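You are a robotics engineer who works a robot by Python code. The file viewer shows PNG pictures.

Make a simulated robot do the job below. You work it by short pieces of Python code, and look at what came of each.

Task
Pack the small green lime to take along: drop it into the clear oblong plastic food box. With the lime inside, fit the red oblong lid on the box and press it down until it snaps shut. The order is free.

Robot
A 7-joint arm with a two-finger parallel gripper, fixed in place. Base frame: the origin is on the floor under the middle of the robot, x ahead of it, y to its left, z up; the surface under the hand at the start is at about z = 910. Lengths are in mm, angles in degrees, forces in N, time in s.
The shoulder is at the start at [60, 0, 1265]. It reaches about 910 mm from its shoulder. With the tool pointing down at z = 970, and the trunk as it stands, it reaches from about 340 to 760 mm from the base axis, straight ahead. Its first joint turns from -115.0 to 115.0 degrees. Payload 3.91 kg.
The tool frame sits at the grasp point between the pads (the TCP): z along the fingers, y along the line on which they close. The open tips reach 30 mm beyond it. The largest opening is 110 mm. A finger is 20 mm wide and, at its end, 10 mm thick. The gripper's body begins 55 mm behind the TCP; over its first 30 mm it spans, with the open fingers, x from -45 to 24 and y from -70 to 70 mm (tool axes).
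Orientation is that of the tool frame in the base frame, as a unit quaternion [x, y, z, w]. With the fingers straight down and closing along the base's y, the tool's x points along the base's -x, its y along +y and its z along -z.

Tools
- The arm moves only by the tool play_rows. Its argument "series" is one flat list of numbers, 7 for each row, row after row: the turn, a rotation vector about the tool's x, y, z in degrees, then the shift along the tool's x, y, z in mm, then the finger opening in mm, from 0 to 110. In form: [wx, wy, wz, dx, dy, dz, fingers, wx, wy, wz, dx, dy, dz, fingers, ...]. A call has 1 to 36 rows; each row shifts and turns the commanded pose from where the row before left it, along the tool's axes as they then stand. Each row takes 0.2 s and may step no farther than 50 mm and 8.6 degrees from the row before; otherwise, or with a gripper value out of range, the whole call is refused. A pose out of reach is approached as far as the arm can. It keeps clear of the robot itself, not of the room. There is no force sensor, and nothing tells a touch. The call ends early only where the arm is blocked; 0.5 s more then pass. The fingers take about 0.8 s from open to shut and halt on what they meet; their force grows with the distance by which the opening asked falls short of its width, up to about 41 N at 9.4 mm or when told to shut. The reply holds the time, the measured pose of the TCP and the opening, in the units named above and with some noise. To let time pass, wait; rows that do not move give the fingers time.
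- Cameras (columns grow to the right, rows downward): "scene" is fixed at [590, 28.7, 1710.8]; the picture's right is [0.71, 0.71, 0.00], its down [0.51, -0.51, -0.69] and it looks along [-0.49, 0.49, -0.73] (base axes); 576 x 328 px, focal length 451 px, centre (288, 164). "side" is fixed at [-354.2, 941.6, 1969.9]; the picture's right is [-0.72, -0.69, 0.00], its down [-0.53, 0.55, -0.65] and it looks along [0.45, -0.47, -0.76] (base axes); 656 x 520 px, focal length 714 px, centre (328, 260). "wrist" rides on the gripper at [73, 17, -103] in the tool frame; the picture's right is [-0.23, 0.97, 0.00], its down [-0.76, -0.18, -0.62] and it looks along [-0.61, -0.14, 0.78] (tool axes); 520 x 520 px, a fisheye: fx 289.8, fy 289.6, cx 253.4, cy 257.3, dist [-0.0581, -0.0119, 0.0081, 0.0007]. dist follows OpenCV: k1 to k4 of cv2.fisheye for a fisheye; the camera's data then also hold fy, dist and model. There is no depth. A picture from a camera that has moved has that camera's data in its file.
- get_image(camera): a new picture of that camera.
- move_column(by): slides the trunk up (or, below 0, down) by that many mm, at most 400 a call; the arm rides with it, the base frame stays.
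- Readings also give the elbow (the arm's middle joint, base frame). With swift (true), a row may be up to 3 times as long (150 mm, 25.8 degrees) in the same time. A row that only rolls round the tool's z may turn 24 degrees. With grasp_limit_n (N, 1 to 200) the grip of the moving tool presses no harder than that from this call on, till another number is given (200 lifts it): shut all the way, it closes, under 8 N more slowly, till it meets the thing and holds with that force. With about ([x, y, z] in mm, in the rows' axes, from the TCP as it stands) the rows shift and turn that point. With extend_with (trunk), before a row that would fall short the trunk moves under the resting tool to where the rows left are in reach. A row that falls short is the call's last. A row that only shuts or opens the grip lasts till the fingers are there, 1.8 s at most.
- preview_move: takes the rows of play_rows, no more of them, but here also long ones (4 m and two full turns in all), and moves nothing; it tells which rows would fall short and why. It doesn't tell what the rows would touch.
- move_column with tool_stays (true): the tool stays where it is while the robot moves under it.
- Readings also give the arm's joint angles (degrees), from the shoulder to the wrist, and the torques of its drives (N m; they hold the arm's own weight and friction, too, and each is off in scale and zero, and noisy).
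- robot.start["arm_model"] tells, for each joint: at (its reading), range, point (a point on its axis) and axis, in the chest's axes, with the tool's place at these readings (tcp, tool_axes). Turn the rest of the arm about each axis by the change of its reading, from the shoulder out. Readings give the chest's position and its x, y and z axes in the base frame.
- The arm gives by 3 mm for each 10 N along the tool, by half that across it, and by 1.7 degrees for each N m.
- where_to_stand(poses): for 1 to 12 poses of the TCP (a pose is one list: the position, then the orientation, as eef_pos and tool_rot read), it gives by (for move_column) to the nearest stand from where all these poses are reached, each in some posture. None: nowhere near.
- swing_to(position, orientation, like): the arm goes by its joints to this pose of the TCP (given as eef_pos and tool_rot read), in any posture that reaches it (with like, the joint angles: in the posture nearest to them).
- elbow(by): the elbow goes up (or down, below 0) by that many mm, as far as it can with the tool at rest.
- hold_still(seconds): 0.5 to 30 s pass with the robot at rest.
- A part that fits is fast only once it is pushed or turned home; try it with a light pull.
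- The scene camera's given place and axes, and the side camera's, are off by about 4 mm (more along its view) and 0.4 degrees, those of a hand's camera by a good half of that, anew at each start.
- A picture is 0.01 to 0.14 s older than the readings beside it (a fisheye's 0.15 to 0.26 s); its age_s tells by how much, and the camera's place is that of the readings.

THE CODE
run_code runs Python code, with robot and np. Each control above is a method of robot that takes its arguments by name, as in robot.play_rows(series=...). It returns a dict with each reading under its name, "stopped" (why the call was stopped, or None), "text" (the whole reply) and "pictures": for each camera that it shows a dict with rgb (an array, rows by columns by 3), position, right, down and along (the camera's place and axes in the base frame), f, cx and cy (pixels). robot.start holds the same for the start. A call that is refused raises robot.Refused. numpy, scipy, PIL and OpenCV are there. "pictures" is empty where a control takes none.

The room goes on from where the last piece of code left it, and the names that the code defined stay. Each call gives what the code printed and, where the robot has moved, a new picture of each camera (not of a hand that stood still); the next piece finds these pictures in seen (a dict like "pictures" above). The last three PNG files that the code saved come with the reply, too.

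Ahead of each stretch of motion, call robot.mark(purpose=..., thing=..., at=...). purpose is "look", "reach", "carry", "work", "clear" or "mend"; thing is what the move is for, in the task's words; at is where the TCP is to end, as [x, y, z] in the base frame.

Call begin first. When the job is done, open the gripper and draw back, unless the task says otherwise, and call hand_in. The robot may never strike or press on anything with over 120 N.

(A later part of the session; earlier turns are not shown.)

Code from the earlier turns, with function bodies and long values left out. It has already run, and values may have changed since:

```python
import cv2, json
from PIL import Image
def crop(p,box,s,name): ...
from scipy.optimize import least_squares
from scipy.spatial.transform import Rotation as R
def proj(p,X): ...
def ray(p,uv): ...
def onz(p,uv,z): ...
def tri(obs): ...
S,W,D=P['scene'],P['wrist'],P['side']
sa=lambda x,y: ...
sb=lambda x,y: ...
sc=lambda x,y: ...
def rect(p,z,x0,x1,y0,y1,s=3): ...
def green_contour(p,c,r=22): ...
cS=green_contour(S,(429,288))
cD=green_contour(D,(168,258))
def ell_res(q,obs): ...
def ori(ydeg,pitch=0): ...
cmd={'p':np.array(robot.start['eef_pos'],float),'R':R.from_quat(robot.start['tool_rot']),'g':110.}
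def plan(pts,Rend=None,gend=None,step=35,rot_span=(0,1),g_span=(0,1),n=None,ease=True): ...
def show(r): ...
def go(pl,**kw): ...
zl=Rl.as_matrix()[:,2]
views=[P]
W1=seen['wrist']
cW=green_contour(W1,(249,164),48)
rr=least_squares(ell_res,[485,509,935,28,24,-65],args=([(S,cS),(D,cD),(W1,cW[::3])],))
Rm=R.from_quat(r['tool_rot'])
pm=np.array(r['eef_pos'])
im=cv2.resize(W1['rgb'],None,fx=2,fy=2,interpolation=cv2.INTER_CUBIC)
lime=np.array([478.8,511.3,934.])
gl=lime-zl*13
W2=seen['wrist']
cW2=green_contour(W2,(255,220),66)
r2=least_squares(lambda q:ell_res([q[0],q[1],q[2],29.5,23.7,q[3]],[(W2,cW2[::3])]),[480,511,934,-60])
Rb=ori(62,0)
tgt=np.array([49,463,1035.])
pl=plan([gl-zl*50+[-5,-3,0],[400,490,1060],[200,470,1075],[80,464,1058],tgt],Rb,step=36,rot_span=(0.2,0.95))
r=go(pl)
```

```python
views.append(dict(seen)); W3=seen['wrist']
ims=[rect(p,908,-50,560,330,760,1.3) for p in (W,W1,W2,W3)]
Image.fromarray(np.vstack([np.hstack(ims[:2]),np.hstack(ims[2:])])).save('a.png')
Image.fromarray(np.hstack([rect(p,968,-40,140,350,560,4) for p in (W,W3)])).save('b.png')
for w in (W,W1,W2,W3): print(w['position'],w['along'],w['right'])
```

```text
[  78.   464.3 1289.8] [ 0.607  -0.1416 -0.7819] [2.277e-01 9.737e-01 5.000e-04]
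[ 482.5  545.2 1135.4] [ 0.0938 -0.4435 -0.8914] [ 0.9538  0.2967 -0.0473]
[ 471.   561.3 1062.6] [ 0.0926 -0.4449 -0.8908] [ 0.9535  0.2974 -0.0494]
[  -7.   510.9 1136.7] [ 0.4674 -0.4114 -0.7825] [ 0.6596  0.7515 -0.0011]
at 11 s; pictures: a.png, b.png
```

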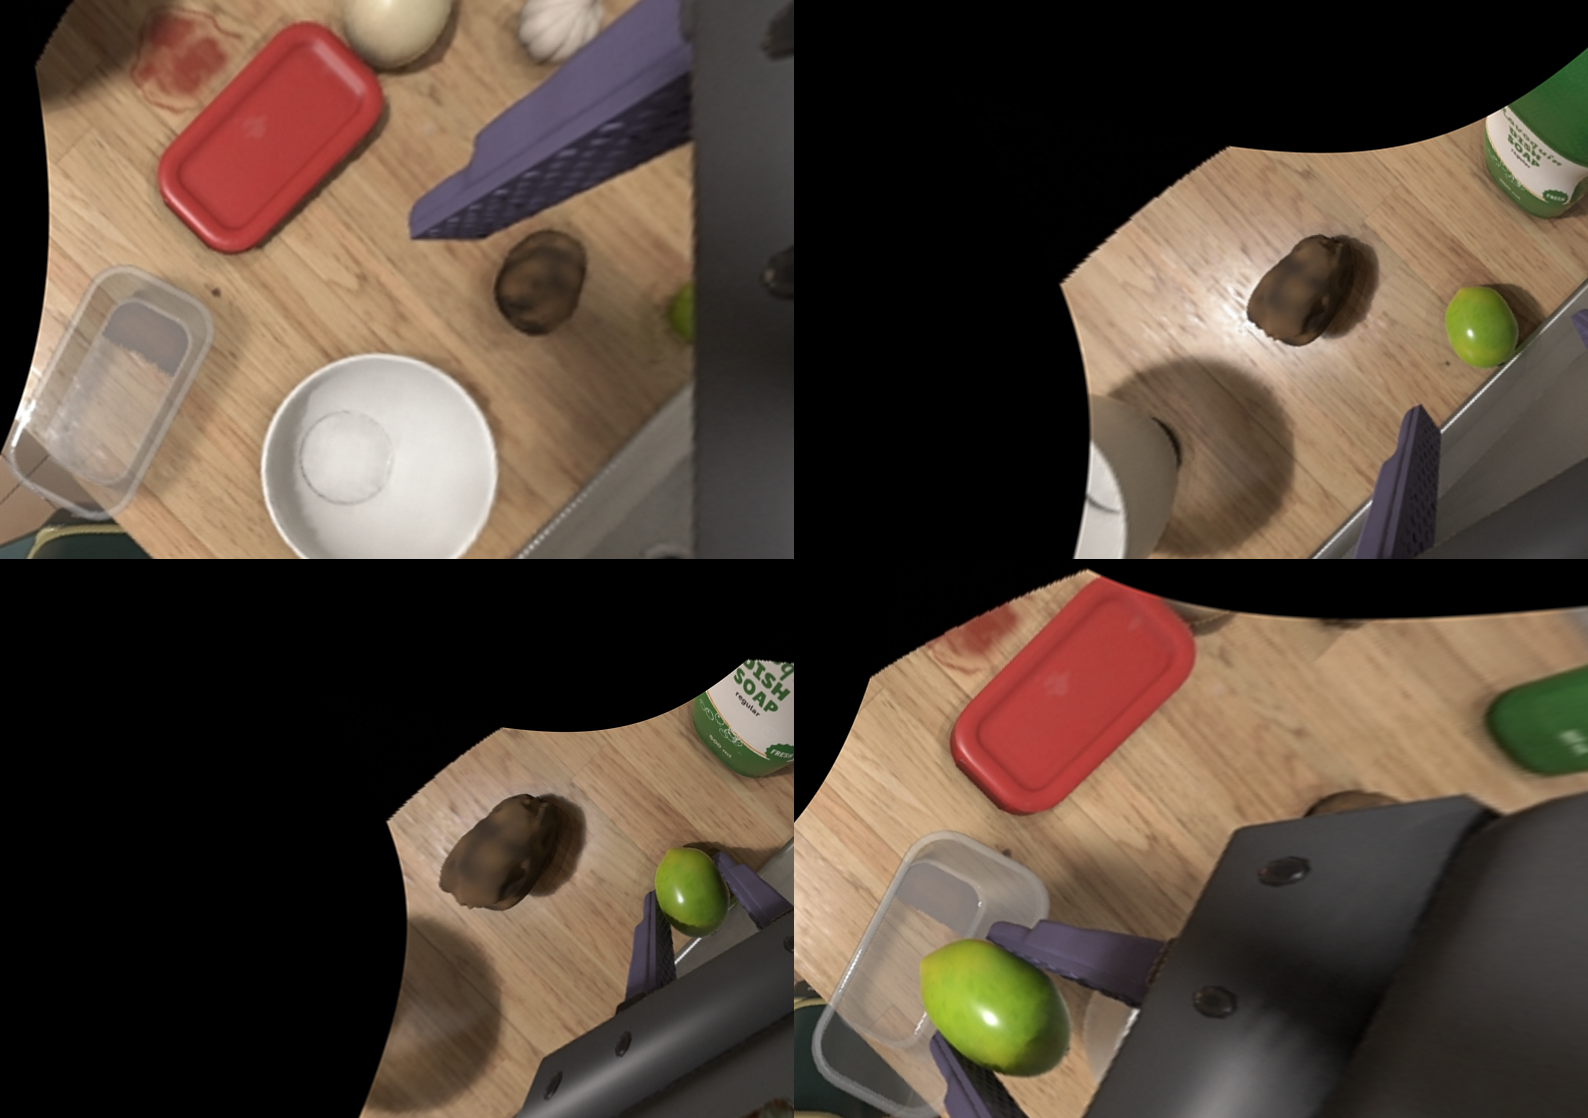

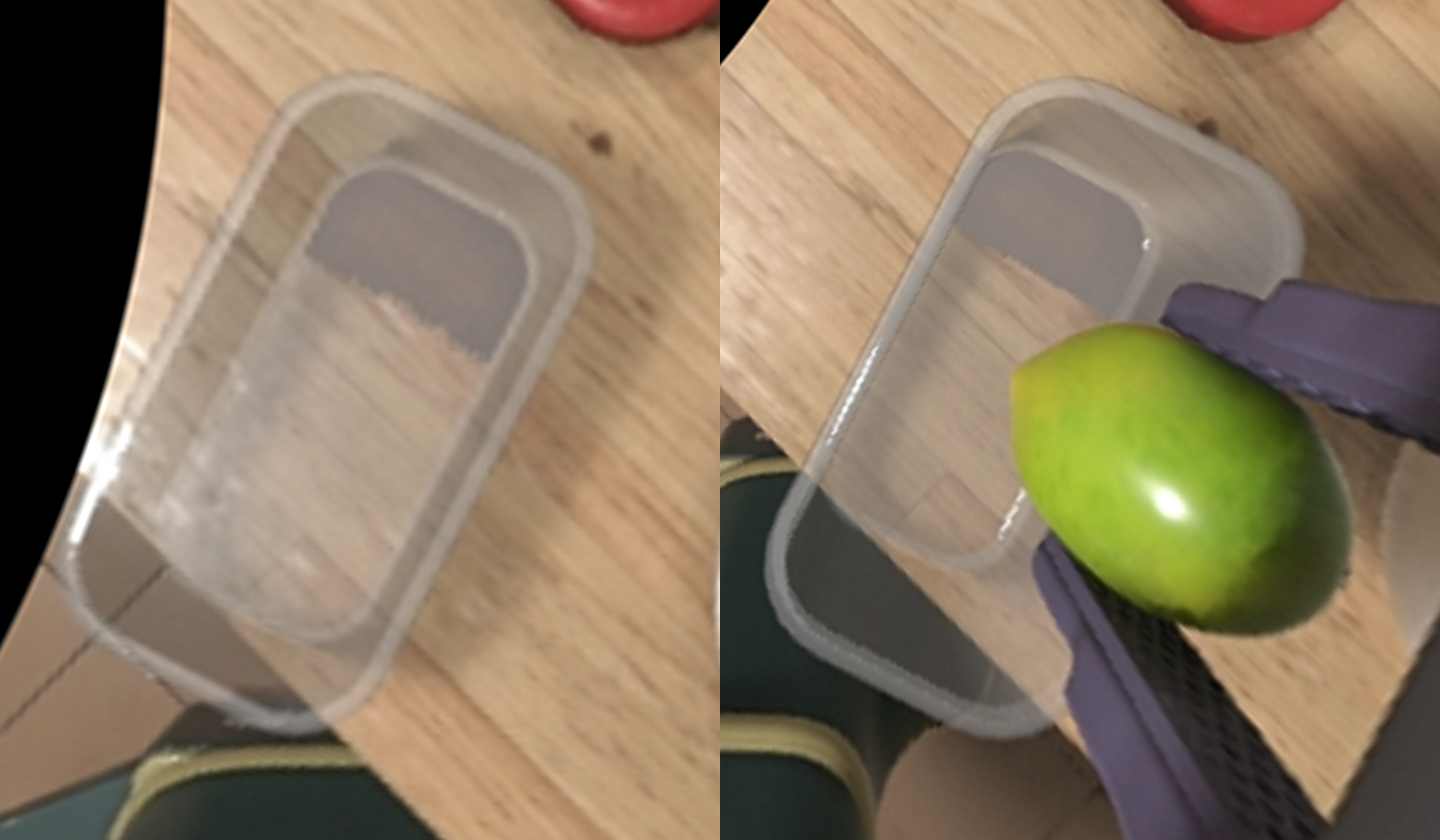

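```python
X0,X1,Y0,Y1=-150,600,280,820; SC=1.5
def hp(p,z):
    im=rect(p,z,X0,X1,Y0,Y1,SC).astype('f4')
    r_,g_,b_=im[...,0],im[...,1],im[...,2]
    wood=(r_>90)&(r_-b_>25)&(r_>g_+8)&(g_>0.62*r_)&(g_>b_+8)
    wood=cv2.morphologyEx(wood.astype('u1'),cv2.MORPH_CLOSE,np.ones((9,9),'u1'))
    g=np.log(im.mean(2)+10)
    h=cv2.GaussianBlur(g,(0,0),1.3)-cv2.GaussianBlur(g,(0,0),5)
    return h,wood
def match(pa,pb,ha,hb,z,hw=22,sr=18,st=20,thr=0.7):
    (a,ma),(b,mb)=ha,hb; out=[]
    k=np.ones((2*hw+9,2*hw+9),'u1')
    m=cv2.erode(ma,k)&cv2.erode(mb,k)
    for y in range(hw+sr,a.shape[0]-hw-sr-1,st):
        for x in range(hw+sr,a.shape[1]-hw-sr-1,st):
            if not m[y,x]: continue
            wx,wy=X0+x/SC,Y1-y/SC
            if wx+wy<415: continue
            c=cv2.matchTemplate(b[y-hw-sr:y+hw+sr+1,x-hw-sr:x+hw+sr+1],a[y-hw:y+hw+1,x-hw:x+hw+1],cv2.TM_CCOEFF_NORMED)
            j,i=np.unravel_index(c.argmax(),c.shape)
            if c[j,i]<thr or min(i,j)<1 or max(i,j)>2*sr-1: continue
            q=c[j-1:j+2,i-1:i+2]
            gx=(q[1,2]-q[1,0])/2; gy=(q[2,1]-q[0,1])/2
            H=-np.array([[q[1,2]+q[1,0]-2*q[1,1],(q[2,2]+q[0,0]-q[0,2]-q[2,0])/4],[0,q[2,1]+q[0,1]-2*q[1,1]]]); H[1,0]=H[0,1]
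            ev=np.linalg.eigvalsh(H)
            if ev[0]<0.004: continue
            dd=np.linalg.solve(H,[gx,gy])
            if np.abs(dd).max()>1.5: continue
            A=[wx,wy,z]; B=[wx+(i-sr+dd[0])/SC,wy-(j-sr+dd[1])/SC,z]
            Hw=H*np.array([[1,-1],[-1,1]]); L=np.linalg.cholesky(Hw/ev[1]).T
            out.append((proj(pa,A)[0],proj(pb,B)[0],L,np.array(B)-A,c[j,i]))
    return out
cams=[('scene',S),('side',D),('w',W),('w',W1),('w',W2),('w',W3)]
def allmatch(cams,cur,z):
    hs=[hp(p,z) for p in cur]; M={}
    for i in range(len(cams)):
        for j in range(i+1,len(cams)):
            o=match(cur[i],cur[j],hs[i],hs[j],z)
            if len(o)>=4:
                M[i,j]=o; print(i,j,len(o),np.median([x[3] for x in o],0).round(1),np.std([x[3] for x in o],0).round(1))
    return M
M=allmatch(cams,[c[1] for c in cams],908)
```

```text
0 1 302 [ 4.7 -3.5  0. ] [2.  1.6 0. ]
0 2 168 [-3.7  3.   0. ] [2.1 1.6 0. ]
0 3 101 [-3.5  0.1  0. ] [0.9 1.  0. ]
0 4 55 [-2.5  0.3  0. ] [1.3 1.8 0. ]
0 5 160 [-7.7  0.4  0. ] [1.4 1.3 0. ]
1 2 170 [-6.6  6.7  0. ] [3.  2.5 0. ]
1 3 103 [-7.9  4.4  0. ] [2.3 1.8 0. ]
1 4 42 [-8.5  5.1  0. ] [1.4 2.2 0. ]
1 5 95 [-9.3  5.1  0. ] [2.9 1.9 0. ]
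2 3 52 [ 1.1 -1.5  0. ] [1.6 1.7 0. ]
2 4 40 [ 2.2 -0.3  0. ] [0.3 0.8 0. ]
2 5 79 [-2.8 -1.3  0. ] [0.5 0.8 0. ]
3 4 69 [1.2 0.5 0. ] [0.6 0.8 0. ]
3 5 51 [-5.2  0.5  0. ] [0.5 0.3 0. ]
4 5 6 [-6.5  0.4  0. ] [0.3 0.2 0. ]
at 11 s; pictures: none, as the robot has not moved
```

```python
def adj(p,d):
    B=np.c_[p['right'],p['down'],p['along']]
    U,_,Vt=np.linalg.svd(B); B=U@Vt
    B2=B@R.from_rotvec(d[3:6],degrees=True).as_matrix()
    q=dict(p); q.update(position=p['position']+B@d[:3],right=B2[:,0],down=B2[:,1],along=B2[:,2]); return q
def rays(p,uv):
    uv=np.atleast_2d(uv)
    if p.get('model')=='fisheye':
        a=(uv[:,0]-p['cx'])/p['f']; b=(uv[:,1]-p['cy'])/p['fy']; td=np.hypot(a,b); k=p['dist']; th=td.copy()
        for _ in range(12): th=td/(1+k[0]*th**2+k[1]*th**4+k[2]*th**6+k[3]*th**8)
        s=np.sin(th)/np.maximum(td,1e-9); c=np.c_[a*s,b*s,np.cos(th)]
    else: c=np.c_[(uv[:,0]-p['cx'])/p['f'],(uv[:,1]-p['cy'])/p['f'],np.ones(len(uv))]
    return c@np.array([p['right'],p['down'],p['along']])
def onzs(p,uv,z):
    d=rays(p,uv); return p['position']+d*((z-p['position'][2])/d[:,2])[:,None]
def build(q,cams):
    out=[]; k=19
    for t,p in cams:
        if t=='scene': out.append(adj(p,q[0:6]))
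        elif t=='side': out.append(adj(p,q[6:12]))
        else: out.append(adj(adj(p,q[12:18]),q[k:k+6])); k+=6
    return out
def ba(cams,M,extra=None):
    nw=sum(t=='w' for t,_ in cams)
    sig=np.r_[[3,3,5,.3,.3,.3]*2,[1.6,1.6,2.5,.2,.2,.2],10,[.4,.4,.4,.08,.08,.08]*nw]
    q0=np.zeros(len(sig)); q0[18]=910
    MM={k:(np.array([x[0] for x in o]),np.array([x[1] for x in o]),np.array([x[2] for x in o])) for k,o in M.items()}
    def res(q):
        cs=build(q,cams); out=[(q-q0)/sig]
        for (i,j),(a,b,L) in MM.items():
            e=(onzs(cs[i],a,q[18])-onzs(cs[j],b,q[18]))[:,:2]
            s=0.8 if min(i,j)<2 else 0.4
            e=np.einsum('nij,nj->ni',L,e).ravel()/s
            out.append(e/(1+e**2/2)**.25)
        return np.concatenate(out)
    r=least_squares(res,q0)
    C=np.linalg.inv(r.jac.T@r.jac); sd=np.sqrt(np.diag(C))
    np.set_printoptions(suppress=True,precision=2,linewidth=160)
    print('scene',r.x[:6],'side',r.x[6:12]); print('wrist',r.x[12:18],sd[12:18]); print('z',r.x[18],sd[18]); print(r.x[19:].reshape(-1,6)); print('rms',np.std(r.fun[len(sig):]))
    return r.x
q=ba(cams,M)
cur=build(q,cams)
M=allmatch(cams,cur,q[18]); q=ba(cams,M); cur=build(q,cams)
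```

```text
scene [-1.6   2.76  3.6   0.46  0.03  0.09] side [ 0.42  3.81  2.03 -0.29  0.   -0.02]
wrist [-0.75 -0.55 -4.21  0.04  0.1   0.05] [0.81 1.07 1.35 0.05 0.06 0.07]
z 908.2824456875294 1.5604218624891224
[[-0.42  0.23 -0.6  -0.03 -0.01 -0.01]
 [ 0.07 -0.06  0.29  0.1   0.06  0.02]
 [-0.23 -0.2  -0.22  0.05 -0.03  0.01]
 [ 0.53 -0.    0.42 -0.11 -0.01 -0.  ]]
rms 0.40239920818437375
0 1 304 [ 0.  -0.1  0. ] [0.4 0.4 0. ]
0 2 166 [-0.1  0.1  0. ] [1.2 1.1 0. ]
0 3 94 [-0.1  0.1  0. ] [0.3 0.4 0. ]
0 4 50 [-0.1  0.   0. ] [0.2 0.2 0. ]
0 5 171 [-0.1  0.1  0. ] [0.4 0.4 0. ]
1 2 208 [-0.2  0.1  0. ] [1.7 1.7 0. ]
1 3 115 [-0.1  0.1  0. ] [1.1 1.1 0. ]
1 4 54 [-0.1  0.1  0. ] [0.4 0.3 0. ]
1 5 212 [-0.1  0.1  0. ] [0.8 0.8 0. ]
2 3 56 [ 0. -0.  0.] [1.3 1.5 0. ]
2 4 39 [-0.1  0.   0. ] [0.3 0.3 0. ]
2 5 81 [ 0. -0.  0.] [1.4 0.3 0. ]
3 4 70 [ 0. -0.  0.] [0.3 0.3 0. ]
3 5 57 [-0.1  0.   0. ] [0.8 0.9 0. ]
4 5 9 [-0.  -0.1  0. ] [0.2 0.1 0. ]
scene [-1.48  2.36  3.59  0.45  0.04  0.13] side [-0.28  3.52  1.87 -0.31  0.03 -0.02]
wrist [-0.54 -0.7  -4.11  0.04  0.08  0.06] [0.8  1.06 1.36 0.05 0.06 0.07]
z 908.1797413042148 1.557916477534844
[[-0.41  0.2  -0.64 -0.04 -0.01 -0.01]
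 [ 0.11 -0.03  0.31  0.1   0.04  0.02]
 [-0.26 -0.23 -0.24  0.04 -0.02 -0.  ]
 [ 0.53  0.02  0.46 -0.09  0.01  0.  ]]
rms 0.3799018303784844
at 11 s; pictures: none, as the robot has not moved
```

```python
def rr_outline(L,Wd,rad,n=80):
    # points and normals of rounded rectangle, fixed parametrisation
    pts=[];nr=[]
    a,b=L/2-rad,Wd/2-rad
    for k,(sx,sy) in enumerate([(1,1),(-1,1),(-1,-1),(1,-1)]):
        for t in np.linspace(0,90,7):
            an=np.radians(90*k+t); v=np.array([np.cos(an),np.sin(an)]); pts.append([sx*a,sy*b]+rad*v); nr.append(v)
        nx=[(-1,1),(-1,-1),(1,-1),(1,1)][k]; m=16 if k%2==0 else 7
        for t in np.linspace(0,1,m+2)[1:-1]:
            pts.append((1-t)*np.array([sx*a,sy*b])+t*np.array([nx[0]*a,nx[1]*b])+rad*v); nr.append(v)
    return np.array(pts),np.array(nr)
def rectl(p,c,yaw,z,hl=95,hw=62,s=5):
    xs=np.arange(-hl,hl,1/s); ys=np.arange(hw,-hw,-1/s); X,Y=np.meshgrid(xs,ys)
    ca,sa_=np.cos(np.radians(yaw)),np.sin(np.radians(yaw))
    uv=proj(p,np.c_[c[0]+ca*X.ravel()-sa_*Y.ravel(),c[1]+sa_*X.ravel()+ca*Y.ravel(),np.full(X.size,z)])
    return cv2.remap(p['rgb'],uv[:,0].reshape(X.shape).astype('f4'),uv[:,1].reshape(X.shape).astype('f4'),cv2.INTER_CUBIC)
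def drawrr(im,L,Wd,rad,hl=95,hw=62,s=5,col=(0,255,255)):
    im=im.copy(); pts,_=rr_outline(L,Wd,rad)
    for x,y in pts: cv2.circle(im,(int(round((x+hl)*s)),int(round((hw-y)*s))),1,col,-1)
    return im
ims=[drawrr(rectl(cur[i],(42,459),62,968,s=4),155,88,22,s=4) for i in (0,1,2,5)]
Image.fromarray(np.vstack([np.hstack(ims[:2]),np.hstack(ims[2:])])).save('a.png')
```

```text
at 11 s; pictures: a.png
```

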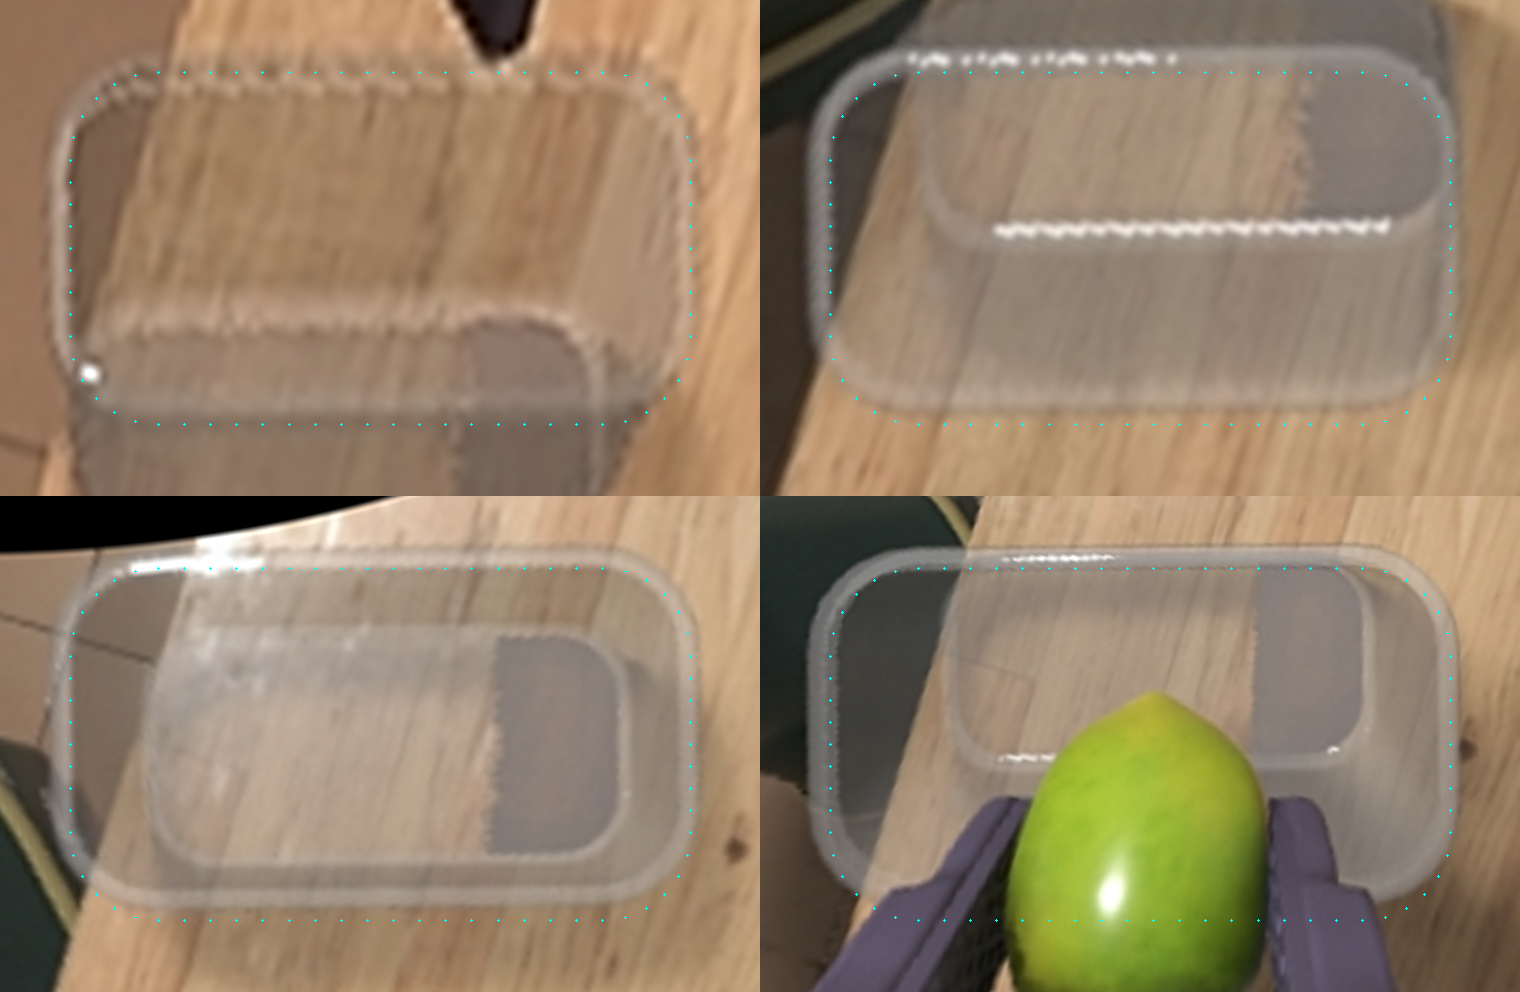

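```python
tg=np.array([40.0,463.0,954.])
robot.mark(purpose='carry',thing='small green lime',at=tg.tolist())
pl=plan([[41,463,1003],tg],step=20)
r=go(pl)
```

```text
stopped None pos [39.7, 463.6, 954.9] err [-0.3  0.6  0.9] roterr(base) [ 0.03  0.11 -0.13] grip 44.7
 joints [-100.4, 56.8, -10.7, 108.0, 30.5, 17.9, 93.4] torq [-0.27, -19.55, -0.34, -2.4, 0.28, -0.18, -0.1] chest [-0.7, -0.1, 1264.2] t 11.8
at 12 s; pictures: scene, wrist, side
```

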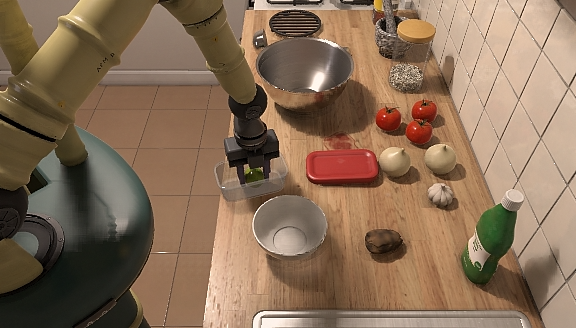

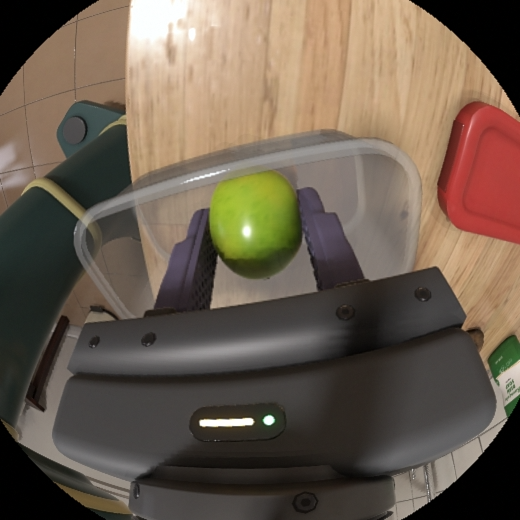

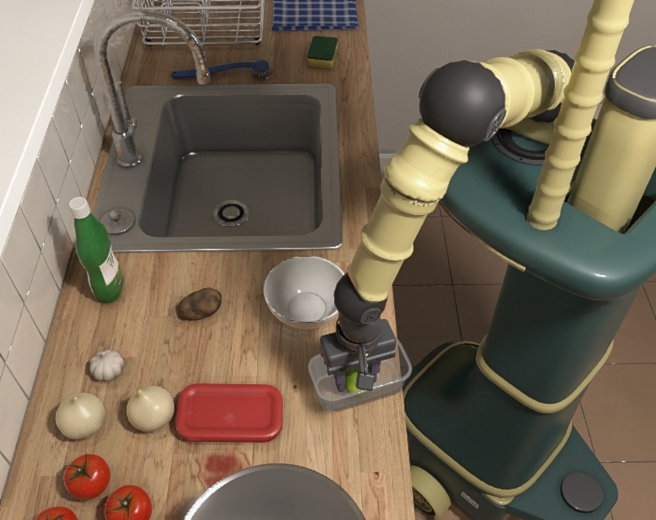

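```python
views.append(dict(seen)); W4=seen['wrist']
robot.mark(purpose='clear',thing='small green lime',at=[48,478,1045])
cmd['g']=45
a=dict(series=[0,0,0,0,0,0,54, 0,0,0,0,0,0,62]); cmd['g']=62
pl=plan([[40,463,1005],[48,478,1045]],ori(75),gend=100,step=22,rot_span=(0.6,1),g_span=(0.62,1))
pl['series']=a['series']+pl['series']; print(pl['path'].round())
r=go(pl)
```

```text
[[  40.  463.  968.]
 [  40.  463.  990.]
 [  40.  464. 1013.]
 [  44.  471. 1033.]
 [  48.  478. 1045.]]
stopped None pos [47.7, 478.1, 1044.5] err [-0.3  0.1 -0.5] roterr(base) [ 0.11 -0.01  0.05] grip 99.8
 joints [-101.9, 46.3, -14.4, 107.7, 22.0, 28.7, 87.3] torq [-0.55, -20.11, -1.43, -3.56, 0.26, -0.18, -0.02] chest [-0.5, -0.2, 1264.1] t 14.1
at 14 s; pictures: scene, wrist, side
```

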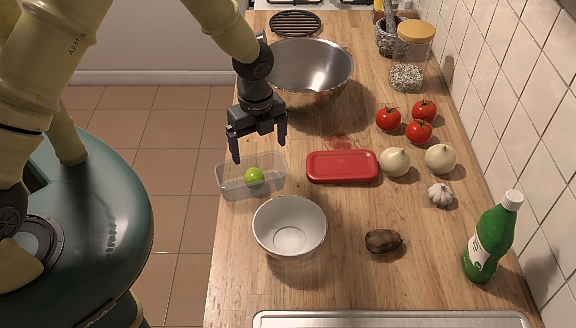

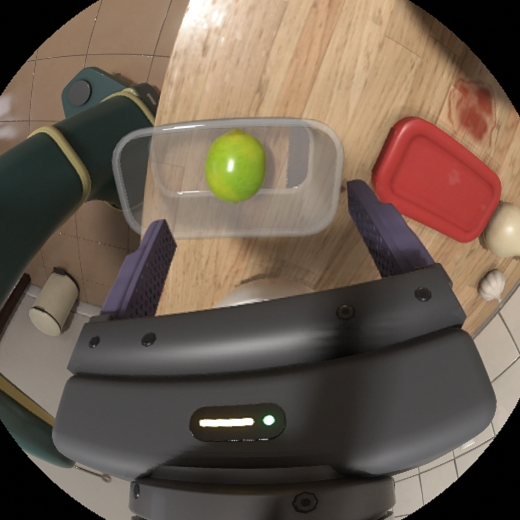

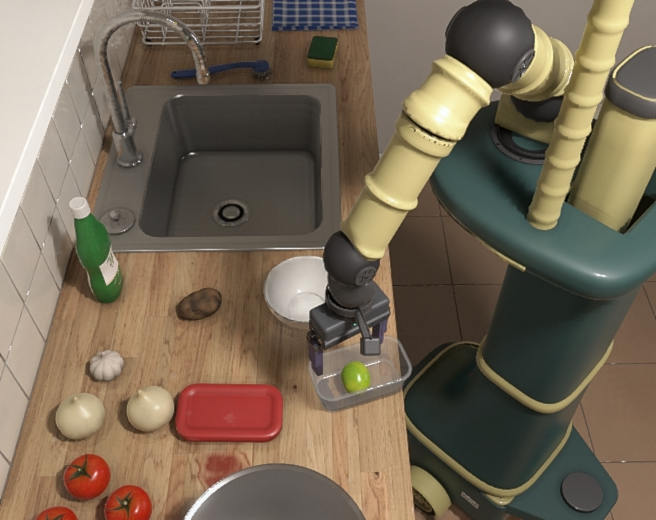

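```python
views.append(dict(seen)); W5=seen['wrist']
cams+= [('w',W4),('w',W5)]
q=np.r_[q,np.zeros(12)]
cur=build(q,cams)
import io,contextlib
with contextlib.redirect_stdout(io.StringIO()): M=allmatch(cams,cur,q[18])
q=ba(cams,M); cur=build(q,cams)
ims=[drawrr(rectl(cur[i],(37.5,459.7),62.3,968,s=4),163,89.5,25,s=4) for i in (2,5,6,7)]
Image.fromarray(np.vstack([np.hstack(ims[:2]),np.hstack(ims[2:])])).save('a.png')
ims=[drawrr(rectl(cur[i],(154,648),46,922,s=4),168,95,27,s=4) for i in (0,1,2,5,6,7)]
Image.fromarray(np.vstack([np.hstack(ims[:2]),np.hstack(ims[2:4]),np.hstack(ims[4:])])).save('b.png')
```

```text
scene [-0.85  1.64  2.97  0.41  0.05  0.1 ] side [-1.11  3.4   0.83 -0.31  0.02 -0.04]
wrist [ 0.23 -0.82 -4.95  0.05  0.04  0.12] [0.75 1.04 1.33 0.04 0.05 0.06]
z 908.1969766195739 1.520340000240049
[[-0.51  0.64  0.15 -0.08  0.06 -0.07]
 [ 0.25 -0.15  0.57  0.11  0.12 -0.04]
 [-0.03 -0.41  0.11  0.04  0.04 -0.06]
 [ 0.54  0.15  1.27 -0.11  0.09 -0.08]
 [-0.28  2.29 -2.66  0.05  0.02 -0.11]
 [ 0.04 -2.58  0.44 -0.   -0.31  0.37]]
rms 0.3908200834935954
at 14 s; pictures: a.png, b.png
```

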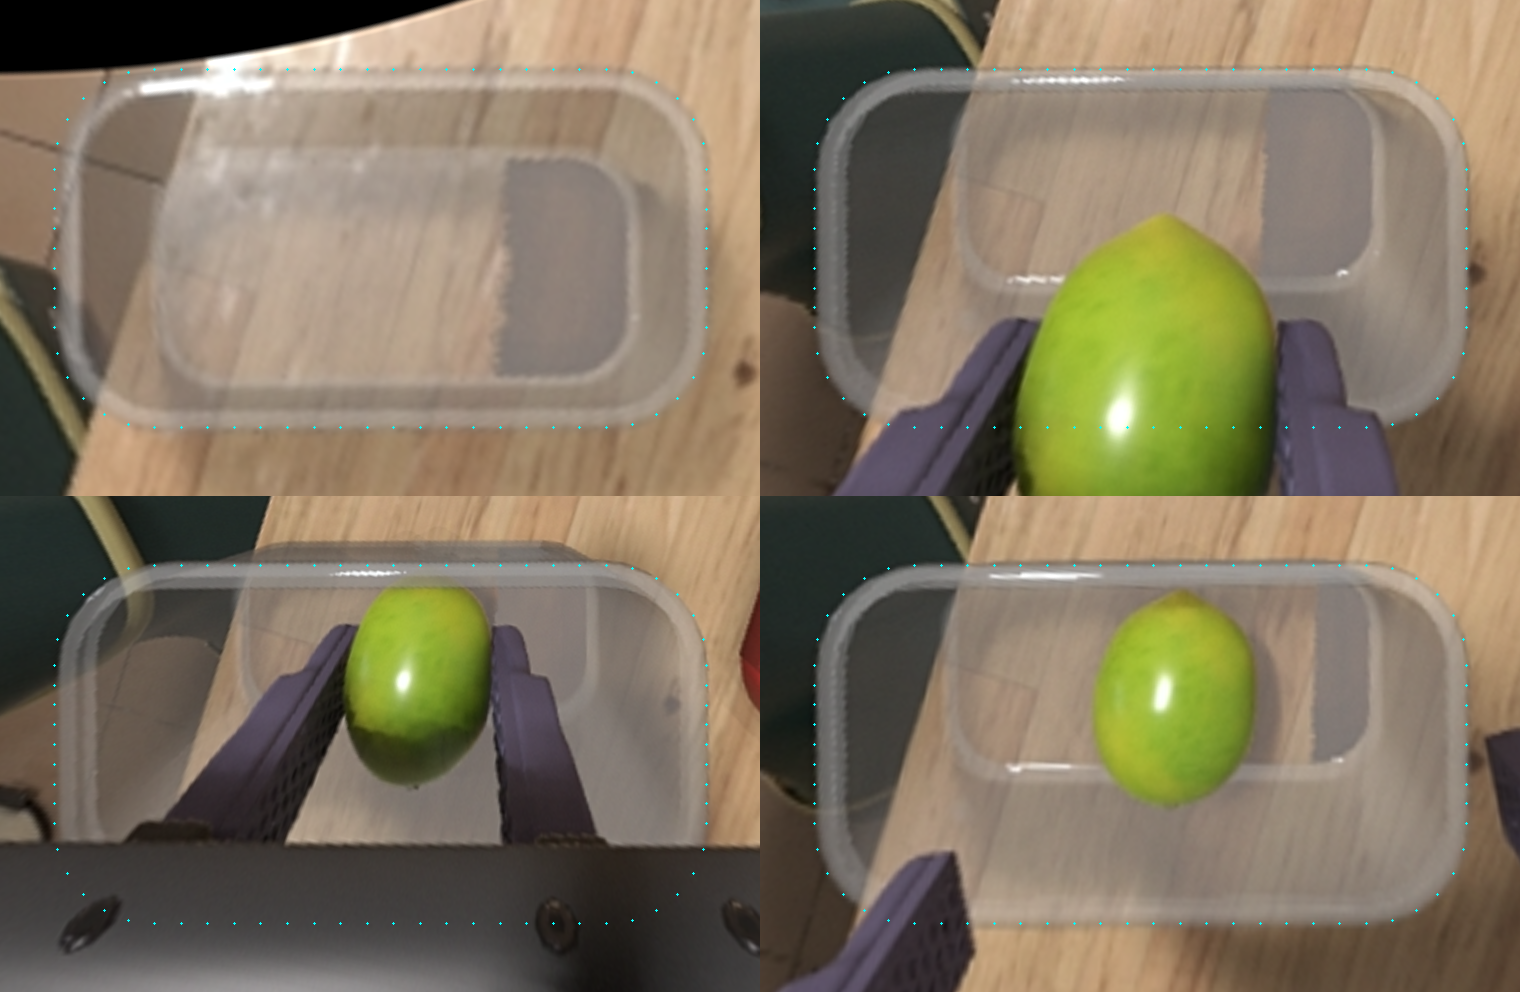

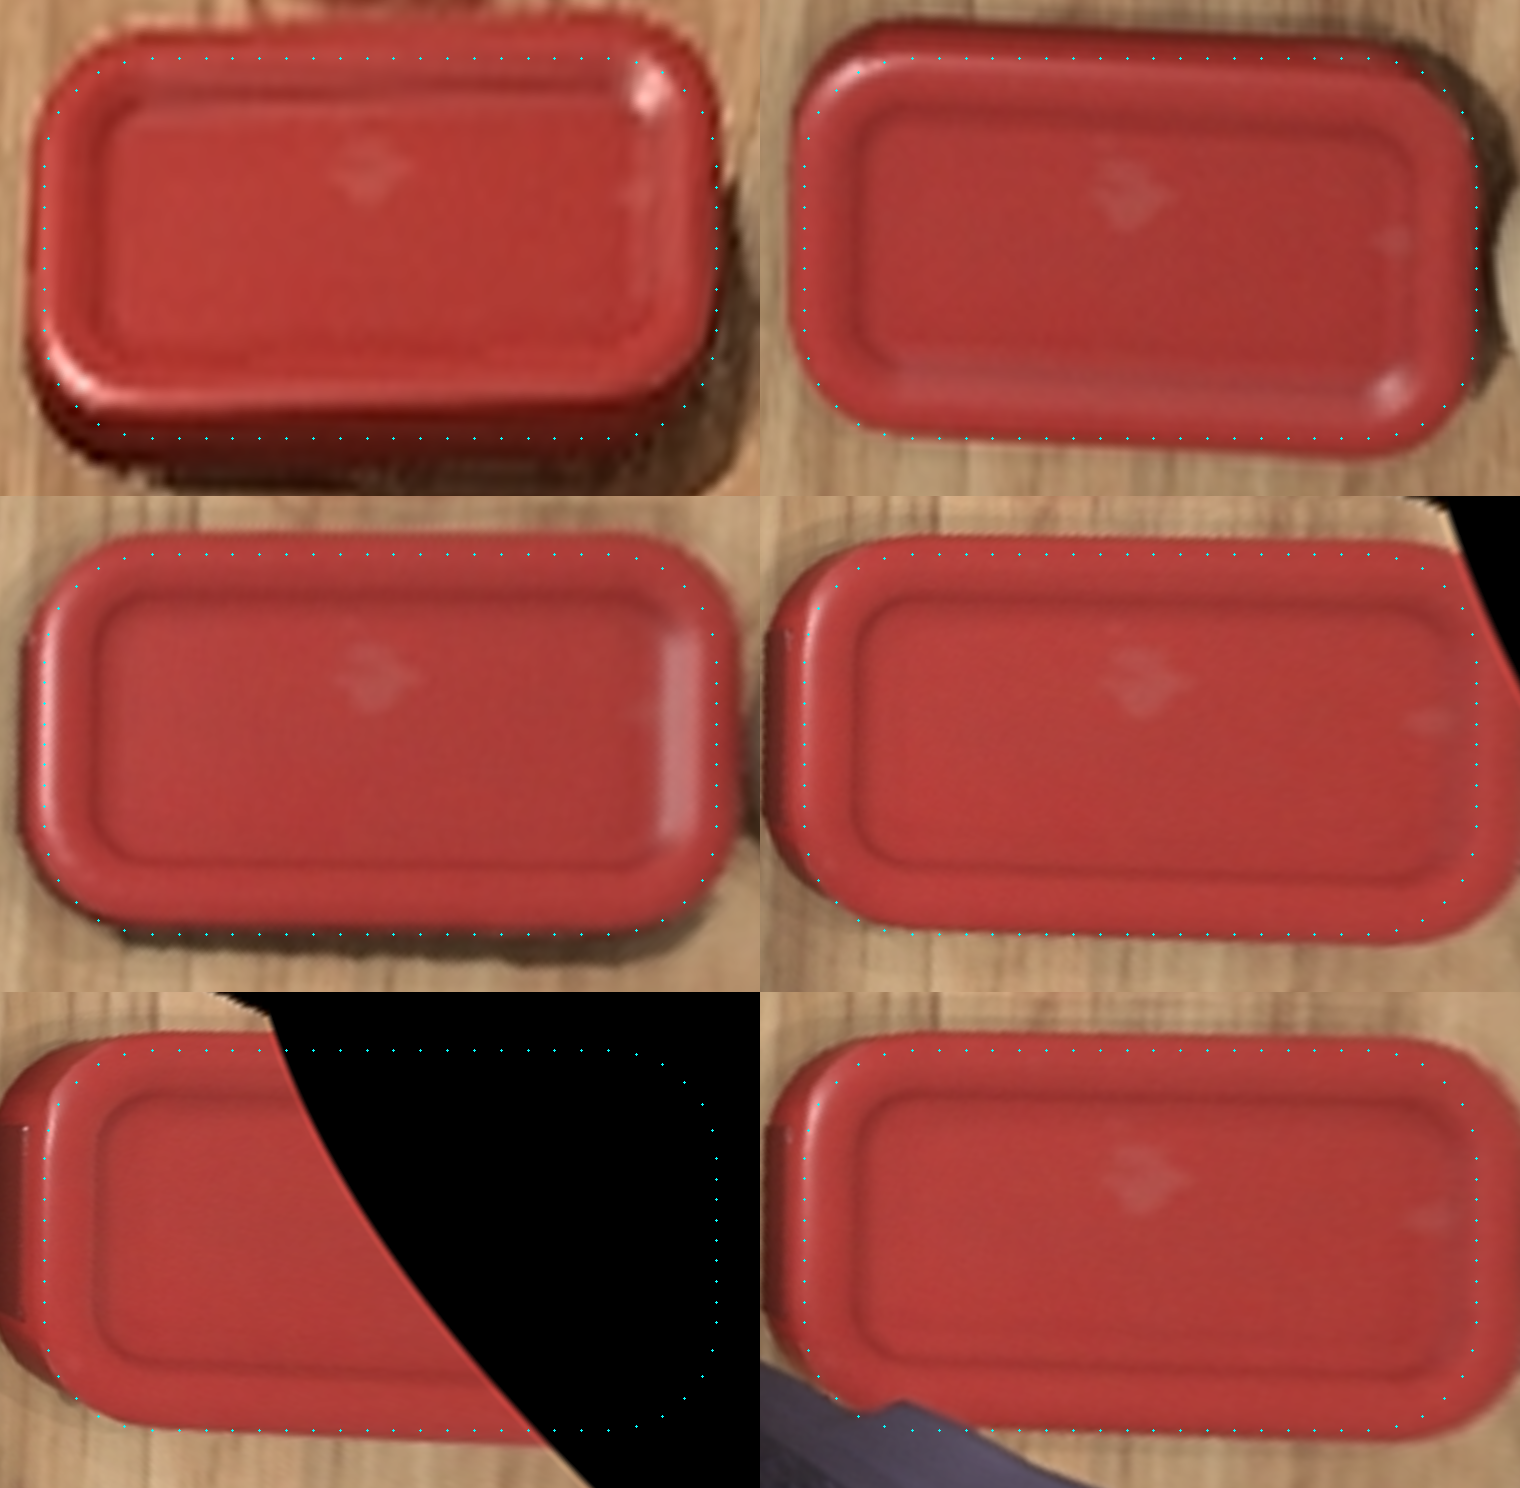

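```python
def snap(cam,n=1):
    rs=[robot.get_image(camera=cam) for _ in range(n)]
    ps=[x['pictures'][cam] for x in rs]
    p=dict(ps[-1]); p['rgb']=np.mean([x['rgb'] for x in ps],0).round().astype('u1')
    for k in ('position','right','down','along'): p[k]=np.mean([x[k] for x in ps],0)
    if 'eef_pos' in rs[0]:
        p['tcp']=np.mean([x['eef_pos'] for x in rs],0); p['Rt']=R.from_quat([x['tool_rot'] for x in rs]).mean()
    print(cam,[x['position'] for x in ps], rs[-1].get('clock'))
    return p
W5s=snap('wrist',3); S5=snap('scene',4); D5=snap('side',4)
print(W5['position'])
crop(W5s,(360,100,520,260),7,'a.png')
crop(S5,(295,135,415,200),12,'b.png')
crop(W4,(420,90,520,250),7,'c.png')
```

```text
wrist [array([ -17.6,  512.3, 1148.1]), array([ -17.6,  512.3, 1148.1]), array([ -17.6,  512.3, 1148.1])] None
scene [array([ 590. ,   28.7, 1710.8]), array([ 590. ,   28.7, 1710.8]), array([ 590. ,   28.7, 1710.8]), array([ 590. ,   28.7, 1710.8])] None
side [array([-354.2,  941.6, 1969.9]), array([-354.2,  941.6, 1969.9]), array([-354.2,  941.6, 1969.9]), array([-354.2,  941.6, 1969.9])] None
[ -17.6  512.3 1148.1]
at 14 s; pictures: a.png, b.png, c.png
```

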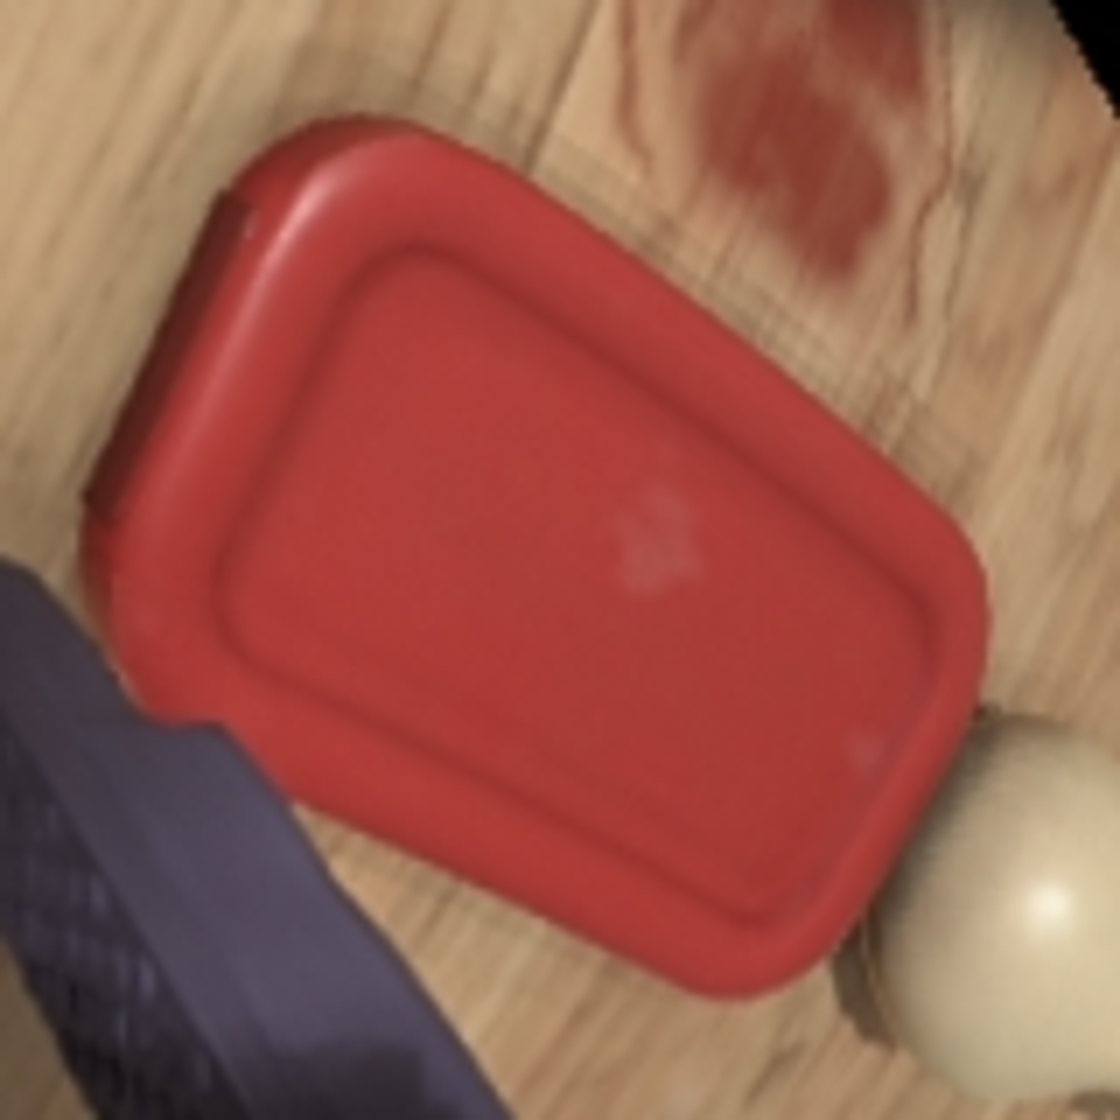

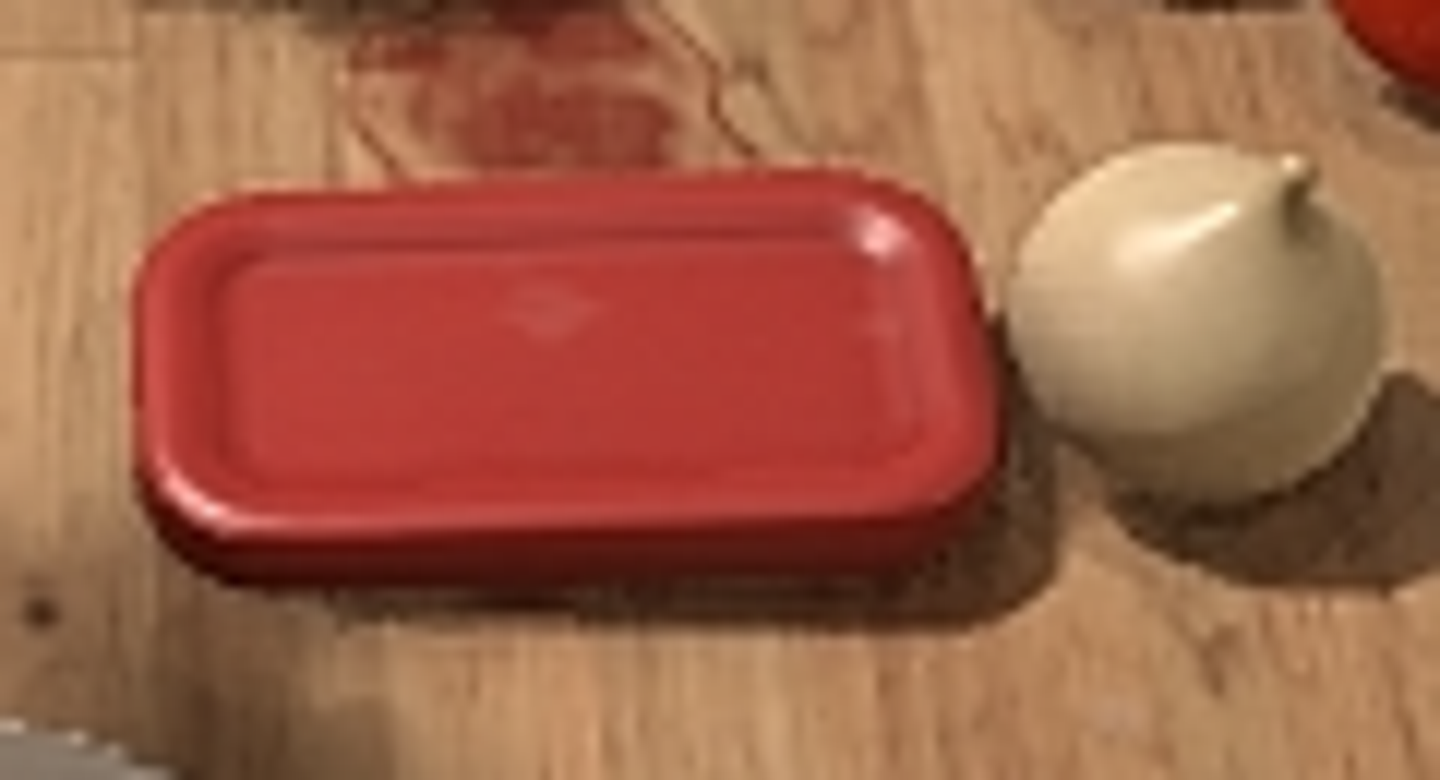

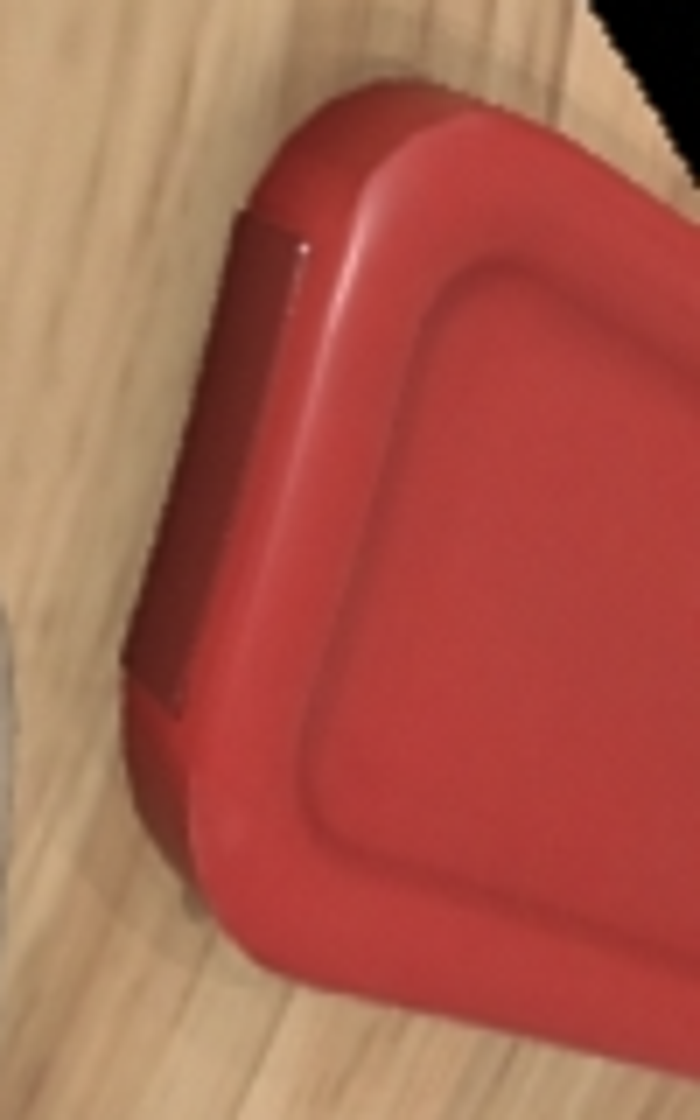

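```python
print(np.abs(W5s['rgb'].astype(int)-W5['rgb']).mean())
cams=[('scene',S),('side',D),('w',W),('l',W1),('w',W2),('l',W3),('l',W4),('w',W5s)]
def ba(cams,M,verbose=True):
    sig=np.r_[[3,3,5,.3,.3,.3]*2,[1.6,1.6,2.5,.2,.2,.2],10]
    for t,_ in cams:
        if t=='w': sig=np.r_[sig,[.35,.35,.35,.07,.07,.07]]
        if t=='l': sig=np.r_[sig,[3,3,3,.4,.4,.4]]
    q0=np.zeros(len(sig)); q0[18]=910
    MM={k:(np.array([x[0] for x in o]),np.array([x[1] for x in o]),np.array([x[2] for x in o])) for k,o in M.items()}
    def res(q):
        cs=build(q,cams); out=[(q-q0)/sig]
        for (i,j),(a,b,L) in MM.items():
            e=(onzs(cs[i],a,q[18])-onzs(cs[j],b,q[18]))[:,:2]
            s=0.8 if min(i,j)<2 else 0.4
            e=np.einsum('nij,nj->ni',L,e).ravel()/s
            out.append(e/(1+e**2/2)**.25)
        return np.concatenate(out)
    r=least_squares(res,q0)
    C=np.linalg.inv(r.jac.T@r.jac); sd=np.sqrt(np.diag(C))
    print('scene',r.x[:6],'side',r.x[6:12]); print('wrist',r.x[12:18],sd[12:18]); print('z',r.x[18],sd[18]); print(r.x[19:].reshape(-1,6)); print('rms',np.std(r.fun[len(sig):]))
    return r.x
def reba(q):
    n=19+6*sum(t in 'wl' for t,_ in cams)
    q=np.r_[q,np.zeros(max(0,n-len(q)))]
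    cur=build(q,cams)
    with contextlib.redirect_stdout(io.StringIO()): M=allmatch(cams,cur,q[18])
    q=ba(cams,M); return q,build(q,cams)
q[-6:]=0
q,cur=reba(q)
```

```text
2.2975
scene [-0.33  1.61  5.62  0.42 -0.12 -0.04] side [ 2.71  2.21  6.53 -0.27 -0.09 -0.23]
wrist [-2.75 -0.22 -4.9   0.02  0.06  0.02] [0.84 1.06 1.37 0.05 0.06 0.08]
z 910.6173848286481 1.5827698178278993
[[-0.2   0.67  0.11 -0.05  0.15 -0.14]
 [ 0.25  0.46  0.15  0.14  0.16 -0.14]
 [-0.15  0.38 -0.62  0.04  0.07 -0.13]
 [ 1.09  2.24  1.77 -0.07  0.19 -0.16]
 [ 0.41  4.67 -2.87  0.03  0.05 -0.23]
 [ 0.2  -1.15  0.42  0.01 -0.23  0.29]]
rms 0.37097545959530676
at 14 s; pictures: none, as the robot has not moved
```

```python
x=robot.get_image(camera='wrist'); print(x['text'], x.keys(), x['pictures']['wrist']['age_s'])
r=robot.hold_still(seconds=0.5); show(r)
W5t=snap('wrist',2)
def shift(a,b,box):
    A=a['rgb'][box[1]:box[3],box[0]:box[2]].mean(2).astype('f4'); B=b['rgb'][box[1]:box[3],box[0]:box[2]].mean(2).astype('f4')
    return cv2.phaseCorrelate(A,B,cv2.createHanningWindow(A.shape[::-1],cv2.CV_32F))
print(shift(W5,W5s,(100,40,480,180)),shift(W5s,W5t,(100,40,480,180)))
print(W5s['right'],W5t['right'],W5s['along']*100,W5t['along']*100)
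```

```text
taken dict_keys(['stopped', 'text', 'taken', 'pictures']) 0.172
stopped None pos [46.7, 478.3, 1045.2] err [-1.3  0.3  0.2] roterr(base) [ 0.1  -0.13 -0.06] grip 99.8
 joints [-101.9, 46.3, -14.4, 107.7, 22.1, 28.6, 87.4] torq [0.06, -19.42, -1.39, -3.3, 0.16, -0.18, -0.03] chest [-0.8, -0.0, 1264.1] t 14.6
wrist [array([ -18.1,  512.5, 1147.7]), array([ -18.1,  512.5, 1147.7])] None
((-0.0006522912306650142, -0.006417930108511882), 0.9879535172410585) ((-0.3427803083066294, -0.5631009677496905), 0.9874243263017248)
[0.47 0.88 0.  ] [0.47 0.88 0.  ] [ 54.99 -29.11 -78.29] [ 54.95 -29.24 -78.27]
at 15 s; pictures: scene, wrist, side
```

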